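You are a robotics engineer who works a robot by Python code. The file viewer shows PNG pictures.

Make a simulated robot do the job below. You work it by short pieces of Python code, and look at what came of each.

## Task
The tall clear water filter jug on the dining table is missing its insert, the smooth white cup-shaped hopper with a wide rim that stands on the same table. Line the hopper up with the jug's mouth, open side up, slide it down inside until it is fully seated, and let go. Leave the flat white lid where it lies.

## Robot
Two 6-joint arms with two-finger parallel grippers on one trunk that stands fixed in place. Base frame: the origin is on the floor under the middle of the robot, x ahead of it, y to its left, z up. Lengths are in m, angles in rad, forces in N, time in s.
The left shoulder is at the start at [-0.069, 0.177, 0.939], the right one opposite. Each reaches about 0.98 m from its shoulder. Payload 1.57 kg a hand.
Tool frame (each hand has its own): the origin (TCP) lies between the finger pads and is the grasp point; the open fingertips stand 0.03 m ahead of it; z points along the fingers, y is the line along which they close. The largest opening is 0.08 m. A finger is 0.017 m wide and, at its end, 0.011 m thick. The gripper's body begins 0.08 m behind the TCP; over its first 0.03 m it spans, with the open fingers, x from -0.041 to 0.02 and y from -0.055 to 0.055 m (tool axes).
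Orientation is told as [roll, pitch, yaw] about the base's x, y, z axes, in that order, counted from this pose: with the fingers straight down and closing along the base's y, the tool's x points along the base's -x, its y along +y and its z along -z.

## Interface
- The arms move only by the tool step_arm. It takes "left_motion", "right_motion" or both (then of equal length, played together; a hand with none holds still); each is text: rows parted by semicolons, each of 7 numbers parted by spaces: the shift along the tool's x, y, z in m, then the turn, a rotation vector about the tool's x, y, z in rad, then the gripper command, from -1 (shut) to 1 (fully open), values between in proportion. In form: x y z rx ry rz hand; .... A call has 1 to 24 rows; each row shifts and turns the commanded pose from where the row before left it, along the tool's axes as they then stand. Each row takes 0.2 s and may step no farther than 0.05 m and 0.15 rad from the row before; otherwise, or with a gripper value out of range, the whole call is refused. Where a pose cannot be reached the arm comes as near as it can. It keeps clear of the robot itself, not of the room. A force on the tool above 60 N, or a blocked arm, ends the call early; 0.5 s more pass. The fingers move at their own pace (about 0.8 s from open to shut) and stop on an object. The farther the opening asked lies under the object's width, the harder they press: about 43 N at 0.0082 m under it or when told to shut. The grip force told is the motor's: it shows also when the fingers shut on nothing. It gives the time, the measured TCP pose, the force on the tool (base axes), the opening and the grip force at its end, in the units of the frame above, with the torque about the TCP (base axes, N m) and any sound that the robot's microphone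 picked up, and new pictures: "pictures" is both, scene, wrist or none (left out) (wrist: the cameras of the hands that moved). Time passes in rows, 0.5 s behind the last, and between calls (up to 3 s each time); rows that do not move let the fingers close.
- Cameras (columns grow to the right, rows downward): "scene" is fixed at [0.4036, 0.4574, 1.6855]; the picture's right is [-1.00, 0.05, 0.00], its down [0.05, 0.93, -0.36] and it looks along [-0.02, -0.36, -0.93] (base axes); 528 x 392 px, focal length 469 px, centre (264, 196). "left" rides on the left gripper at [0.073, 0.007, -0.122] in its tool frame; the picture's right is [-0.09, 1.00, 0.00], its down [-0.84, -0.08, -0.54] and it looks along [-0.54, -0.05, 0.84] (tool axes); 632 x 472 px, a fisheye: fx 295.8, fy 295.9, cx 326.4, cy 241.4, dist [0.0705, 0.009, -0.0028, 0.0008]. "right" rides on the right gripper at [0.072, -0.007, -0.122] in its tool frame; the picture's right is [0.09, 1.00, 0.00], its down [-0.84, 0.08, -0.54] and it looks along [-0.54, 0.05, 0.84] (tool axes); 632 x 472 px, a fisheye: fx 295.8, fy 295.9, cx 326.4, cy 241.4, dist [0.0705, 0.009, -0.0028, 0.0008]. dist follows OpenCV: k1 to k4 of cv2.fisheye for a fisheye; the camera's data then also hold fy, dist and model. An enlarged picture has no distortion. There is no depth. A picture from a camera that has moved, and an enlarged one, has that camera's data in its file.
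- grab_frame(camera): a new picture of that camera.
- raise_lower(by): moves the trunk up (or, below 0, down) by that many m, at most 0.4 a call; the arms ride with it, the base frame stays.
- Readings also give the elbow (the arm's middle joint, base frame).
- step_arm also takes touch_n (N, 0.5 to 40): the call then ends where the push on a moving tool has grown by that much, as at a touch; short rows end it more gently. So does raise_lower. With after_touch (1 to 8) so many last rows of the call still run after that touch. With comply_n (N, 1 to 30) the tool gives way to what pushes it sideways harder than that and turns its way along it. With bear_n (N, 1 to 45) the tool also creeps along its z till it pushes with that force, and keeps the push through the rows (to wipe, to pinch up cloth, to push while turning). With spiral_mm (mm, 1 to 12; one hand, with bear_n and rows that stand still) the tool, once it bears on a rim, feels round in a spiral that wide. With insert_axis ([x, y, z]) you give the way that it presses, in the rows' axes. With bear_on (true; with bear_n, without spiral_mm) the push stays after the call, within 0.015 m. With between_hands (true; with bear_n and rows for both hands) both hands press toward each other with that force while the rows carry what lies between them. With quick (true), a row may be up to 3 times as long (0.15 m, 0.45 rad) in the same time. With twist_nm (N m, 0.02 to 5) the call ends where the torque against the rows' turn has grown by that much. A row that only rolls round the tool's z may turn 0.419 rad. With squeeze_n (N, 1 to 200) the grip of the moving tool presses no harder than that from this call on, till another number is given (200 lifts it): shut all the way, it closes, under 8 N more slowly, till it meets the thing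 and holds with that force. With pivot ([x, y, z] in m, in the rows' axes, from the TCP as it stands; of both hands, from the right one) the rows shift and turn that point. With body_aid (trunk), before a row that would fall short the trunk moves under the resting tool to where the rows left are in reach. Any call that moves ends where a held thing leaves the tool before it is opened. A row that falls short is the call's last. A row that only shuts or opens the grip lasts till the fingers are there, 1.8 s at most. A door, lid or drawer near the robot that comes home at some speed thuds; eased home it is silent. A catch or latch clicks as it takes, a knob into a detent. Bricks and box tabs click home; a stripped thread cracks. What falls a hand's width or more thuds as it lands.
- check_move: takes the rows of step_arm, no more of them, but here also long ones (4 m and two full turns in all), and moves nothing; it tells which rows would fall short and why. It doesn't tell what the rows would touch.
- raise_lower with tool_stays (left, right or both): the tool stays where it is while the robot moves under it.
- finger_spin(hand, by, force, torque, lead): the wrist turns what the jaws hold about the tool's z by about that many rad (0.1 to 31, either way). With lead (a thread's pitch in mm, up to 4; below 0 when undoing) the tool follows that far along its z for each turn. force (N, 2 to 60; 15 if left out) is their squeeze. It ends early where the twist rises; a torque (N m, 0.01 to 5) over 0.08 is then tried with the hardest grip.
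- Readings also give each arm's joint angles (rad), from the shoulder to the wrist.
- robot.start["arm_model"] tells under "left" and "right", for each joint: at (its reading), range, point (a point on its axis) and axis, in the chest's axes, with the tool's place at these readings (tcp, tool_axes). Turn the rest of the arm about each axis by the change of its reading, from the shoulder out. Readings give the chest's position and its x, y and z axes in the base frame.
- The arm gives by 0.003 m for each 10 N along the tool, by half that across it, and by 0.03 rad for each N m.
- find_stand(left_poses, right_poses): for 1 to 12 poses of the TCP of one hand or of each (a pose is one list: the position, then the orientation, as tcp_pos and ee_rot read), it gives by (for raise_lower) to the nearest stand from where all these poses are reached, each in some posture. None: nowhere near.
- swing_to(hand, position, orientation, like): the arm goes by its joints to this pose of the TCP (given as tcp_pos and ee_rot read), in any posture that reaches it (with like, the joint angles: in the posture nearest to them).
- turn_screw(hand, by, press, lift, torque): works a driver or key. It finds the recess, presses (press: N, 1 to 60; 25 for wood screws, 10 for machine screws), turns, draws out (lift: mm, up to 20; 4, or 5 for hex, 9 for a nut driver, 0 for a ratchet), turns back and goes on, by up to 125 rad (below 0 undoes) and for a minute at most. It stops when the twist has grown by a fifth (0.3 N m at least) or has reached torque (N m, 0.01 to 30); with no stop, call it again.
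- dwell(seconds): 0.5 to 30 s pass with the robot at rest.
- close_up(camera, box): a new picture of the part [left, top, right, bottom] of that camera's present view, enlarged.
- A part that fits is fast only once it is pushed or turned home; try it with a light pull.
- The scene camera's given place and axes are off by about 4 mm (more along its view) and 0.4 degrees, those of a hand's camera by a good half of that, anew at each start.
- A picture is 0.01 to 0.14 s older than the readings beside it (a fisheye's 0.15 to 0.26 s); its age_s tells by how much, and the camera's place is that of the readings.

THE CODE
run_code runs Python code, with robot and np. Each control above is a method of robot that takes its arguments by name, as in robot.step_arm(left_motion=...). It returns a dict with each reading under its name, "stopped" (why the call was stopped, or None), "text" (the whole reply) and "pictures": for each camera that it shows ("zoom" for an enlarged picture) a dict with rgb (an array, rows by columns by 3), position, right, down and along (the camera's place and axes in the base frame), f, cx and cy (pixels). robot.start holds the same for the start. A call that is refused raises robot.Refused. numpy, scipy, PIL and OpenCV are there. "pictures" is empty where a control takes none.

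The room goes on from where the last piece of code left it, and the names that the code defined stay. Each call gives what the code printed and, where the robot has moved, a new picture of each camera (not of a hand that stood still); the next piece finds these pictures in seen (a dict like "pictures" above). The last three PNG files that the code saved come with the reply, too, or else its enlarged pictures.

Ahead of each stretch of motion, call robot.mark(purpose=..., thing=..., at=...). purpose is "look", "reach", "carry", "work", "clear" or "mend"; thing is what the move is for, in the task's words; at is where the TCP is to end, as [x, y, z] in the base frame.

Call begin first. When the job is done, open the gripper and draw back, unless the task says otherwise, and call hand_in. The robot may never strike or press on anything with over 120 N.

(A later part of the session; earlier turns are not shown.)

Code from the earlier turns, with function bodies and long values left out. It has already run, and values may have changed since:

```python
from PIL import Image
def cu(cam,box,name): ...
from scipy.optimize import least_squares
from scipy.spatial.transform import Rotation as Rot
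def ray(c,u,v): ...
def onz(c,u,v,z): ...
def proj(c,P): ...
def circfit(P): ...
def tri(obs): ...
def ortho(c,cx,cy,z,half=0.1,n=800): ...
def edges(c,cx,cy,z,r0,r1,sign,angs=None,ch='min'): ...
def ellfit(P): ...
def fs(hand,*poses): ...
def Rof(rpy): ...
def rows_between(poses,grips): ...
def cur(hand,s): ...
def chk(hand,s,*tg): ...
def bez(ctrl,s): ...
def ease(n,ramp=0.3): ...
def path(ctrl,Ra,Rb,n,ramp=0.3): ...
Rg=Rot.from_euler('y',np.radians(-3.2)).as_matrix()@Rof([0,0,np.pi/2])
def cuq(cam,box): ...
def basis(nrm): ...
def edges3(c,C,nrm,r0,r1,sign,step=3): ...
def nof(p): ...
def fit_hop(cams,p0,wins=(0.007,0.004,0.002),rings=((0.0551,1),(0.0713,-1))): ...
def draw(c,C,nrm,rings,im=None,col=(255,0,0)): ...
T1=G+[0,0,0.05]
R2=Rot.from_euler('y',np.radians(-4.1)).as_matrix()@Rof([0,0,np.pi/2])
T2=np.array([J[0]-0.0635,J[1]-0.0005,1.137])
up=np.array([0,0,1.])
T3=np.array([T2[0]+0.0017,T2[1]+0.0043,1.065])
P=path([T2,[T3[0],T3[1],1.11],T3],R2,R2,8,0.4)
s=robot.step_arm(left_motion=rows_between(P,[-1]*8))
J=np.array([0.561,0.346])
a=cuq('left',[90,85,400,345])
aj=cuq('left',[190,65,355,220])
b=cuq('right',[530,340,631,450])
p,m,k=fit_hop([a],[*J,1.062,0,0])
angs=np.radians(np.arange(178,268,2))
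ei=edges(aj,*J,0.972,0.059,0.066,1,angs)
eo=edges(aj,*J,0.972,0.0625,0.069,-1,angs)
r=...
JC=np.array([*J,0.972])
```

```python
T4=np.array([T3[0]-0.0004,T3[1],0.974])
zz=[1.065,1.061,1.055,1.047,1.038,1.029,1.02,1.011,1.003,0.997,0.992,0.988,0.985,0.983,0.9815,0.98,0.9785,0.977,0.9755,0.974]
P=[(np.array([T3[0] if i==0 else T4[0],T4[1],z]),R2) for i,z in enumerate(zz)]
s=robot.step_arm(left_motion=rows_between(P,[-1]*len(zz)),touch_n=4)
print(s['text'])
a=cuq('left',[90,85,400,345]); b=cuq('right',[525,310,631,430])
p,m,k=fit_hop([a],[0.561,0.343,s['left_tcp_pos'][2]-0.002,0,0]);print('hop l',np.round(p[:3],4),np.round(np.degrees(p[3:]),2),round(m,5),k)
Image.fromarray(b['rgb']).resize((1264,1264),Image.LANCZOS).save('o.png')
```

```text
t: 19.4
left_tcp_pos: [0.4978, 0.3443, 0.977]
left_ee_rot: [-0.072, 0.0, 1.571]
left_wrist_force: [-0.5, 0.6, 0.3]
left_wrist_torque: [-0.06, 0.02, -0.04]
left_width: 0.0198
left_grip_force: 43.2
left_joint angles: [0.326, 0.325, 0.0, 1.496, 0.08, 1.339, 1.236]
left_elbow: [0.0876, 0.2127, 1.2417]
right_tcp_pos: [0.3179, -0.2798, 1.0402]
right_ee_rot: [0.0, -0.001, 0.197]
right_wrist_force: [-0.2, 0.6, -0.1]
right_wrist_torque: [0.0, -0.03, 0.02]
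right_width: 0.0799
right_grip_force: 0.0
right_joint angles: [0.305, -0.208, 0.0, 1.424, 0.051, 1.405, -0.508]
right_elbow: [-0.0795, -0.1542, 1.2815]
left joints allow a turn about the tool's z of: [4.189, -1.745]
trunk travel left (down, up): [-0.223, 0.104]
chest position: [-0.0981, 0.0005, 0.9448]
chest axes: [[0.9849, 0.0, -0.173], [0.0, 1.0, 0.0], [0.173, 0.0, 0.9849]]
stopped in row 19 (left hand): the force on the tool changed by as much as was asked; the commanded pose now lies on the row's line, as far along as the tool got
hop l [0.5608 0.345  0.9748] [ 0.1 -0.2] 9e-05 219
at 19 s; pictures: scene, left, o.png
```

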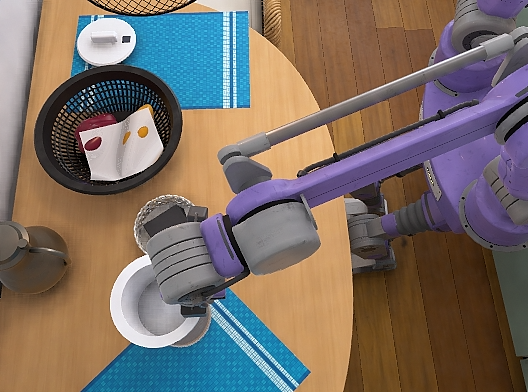

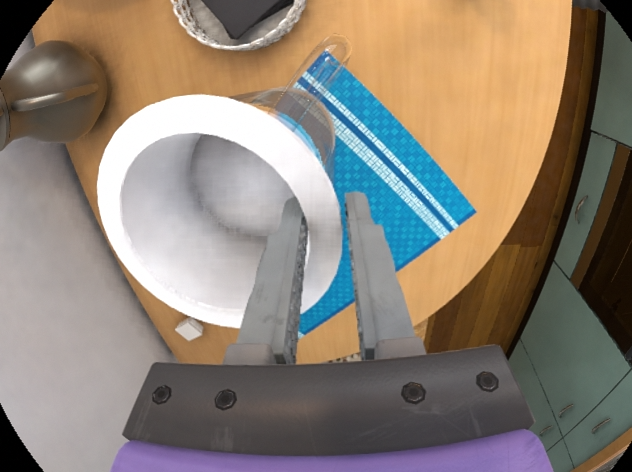

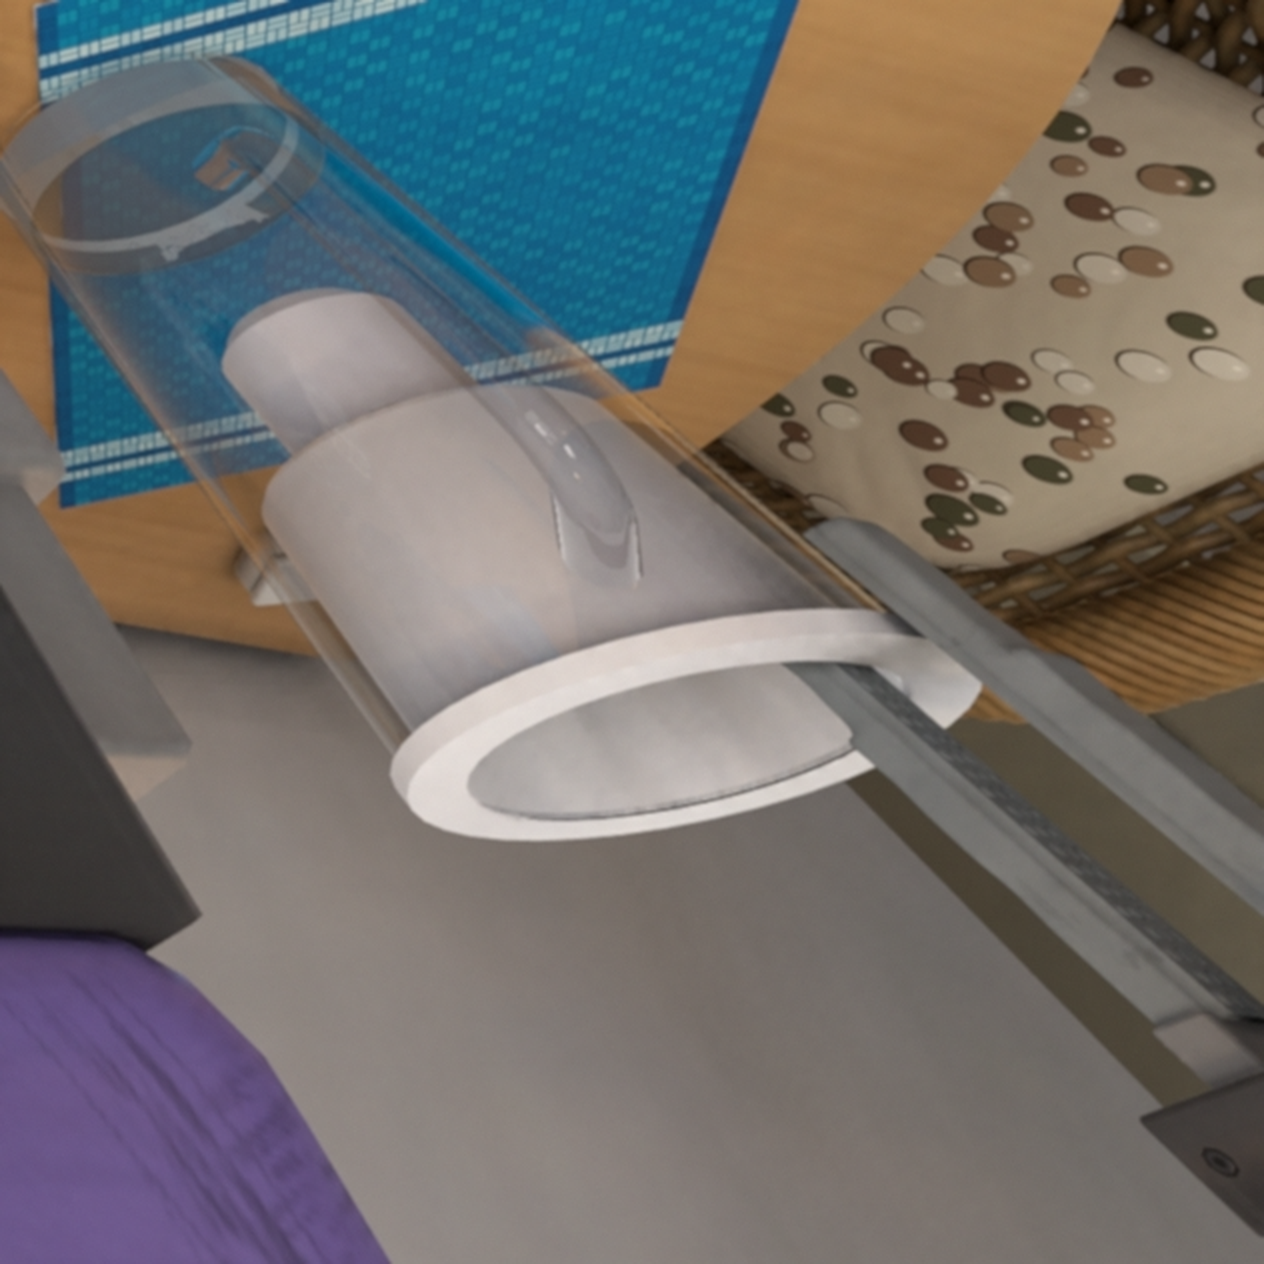

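```python
p0=np.array(s['left_tcp_pos']);T5=np.array([0.39,0.33,1.09])
robot.mark(purpose='clear',thing='white hopper',at=[float(x) for x in T5])
P=path([p0,p0+[-0.002,0,0.09],p0+[0.0,0,0.125],T5],R2,R2,11,0.35)
for q,_ in P: print(np.round(q,3))
m=rows_between([P[0]]+P,[0.15]*12)
r=robot.check_move(left_motion=m)['text'];print(r)
if r.startswith('every'):
    s=robot.step_arm(left_motion=m);print(s['text'])
```

```text
[0.498 0.344 0.977]
[0.498 0.344 0.982]
[0.497 0.344 0.996]
[0.497 0.344 1.016]
[0.495 0.344 1.04 ]
[0.489 0.343 1.063]
[0.474 0.341 1.081]
[0.452 0.338 1.09 ]
[0.429 0.335 1.092]
[0.408 0.332 1.092]
[0.395 0.331 1.091]
[0.39 0.33 1.09]
every row is in reach
t: 22.4
left_tcp_pos: [0.3912, 0.3301, 1.0894]
left_ee_rot: [-0.074, 0.001, 1.57]
left_wrist_force: [-0.2, -0.1, 0.0]
left_wrist_torque: [-0.03, -0.02, 0.0]
left_width: 0.0461
left_grip_force: 0.0
left_joint angles: [0.389, 0.005, 0.0, 1.257, 0.096, 1.342, 1.169]
left_elbow: [-0.0098, 0.1759, 1.2779]
right_tcp_pos: [0.3179, -0.2798, 1.0402]
right_ee_rot: [0.0, -0.001, 0.197]
right_wrist_force: [-0.2, 0.4, -0.4]
right_wrist_torque: [-0.06, -0.02, -0.01]
right_width: 0.0799
right_grip_force: 0.2
right_joint angles: [0.305, -0.208, 0.0, 1.424, 0.051, 1.405, -0.508]
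right_elbow: [-0.0795, -0.1542, 1.2815]
left joints allow a turn about the tool's z of: [4.189, -1.745]
trunk travel left (down, up): [-0.223, 0.104]
chest position: [-0.0981, 0.0005, 0.9448]
chest axes: [[0.9849, 0.0, -0.173], [0.0, 1.0, 0.0], [0.173, 0.0, 0.9849]]
at 22 s; pictures: scene, left
```

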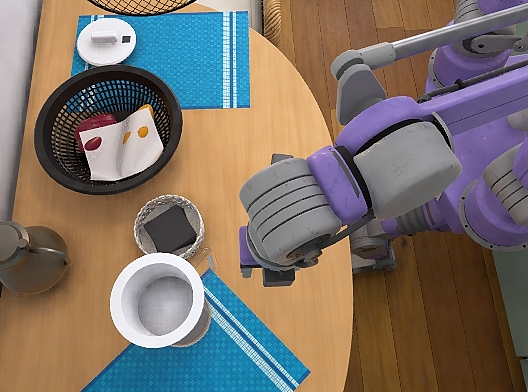

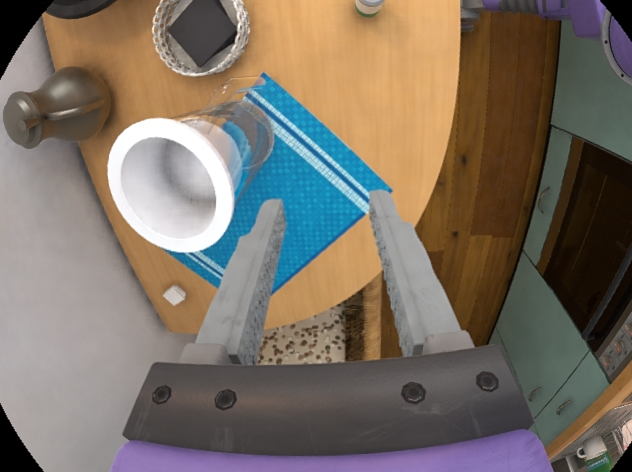

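```python
a=cuq('left',[100,80,290,260]); b=cuq('right',[525,310,631,430]); c=cuq('scene',[100,240,225,360])
for nm,cc in (('l',a),('r',b),('s',c)):
    p,m,k=fit_hop([cc],[0.561,0.343,0.976,0,0]);print(nm,np.round(p[:3],4),np.round(np.degrees(p[3:]),2),round(m,5),k)
Image.fromarray(np.hstack([a['rgb'],b['rgb']])).save('o.png')
```

```text
l [0.5583 0.3437 0.975 ] [ 0.15 -0.1 ] 6e-05 240
r [0.5633 0.3461 0.9748] [0.15 0.08] 0.00015 221
s [0.5605 0.3379 0.9645] [0.33 0.42] 0.00011 235
at 22 s; pictures: o.png
```

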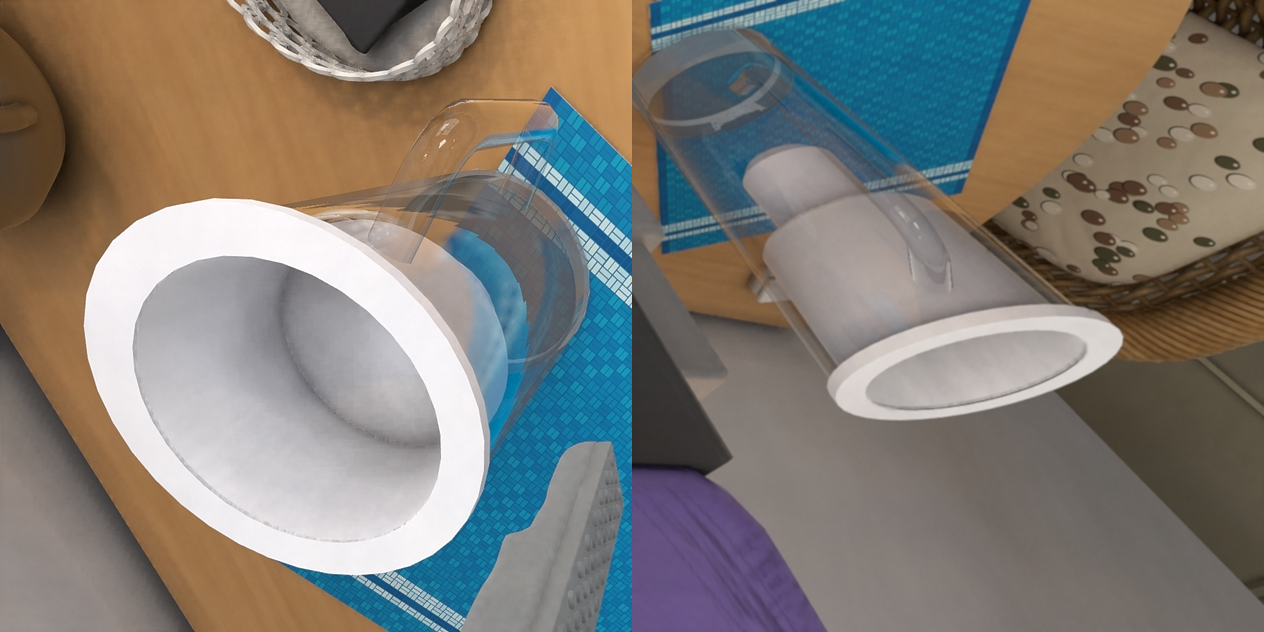

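Request:
hand_in()

```text
Handed in.
```

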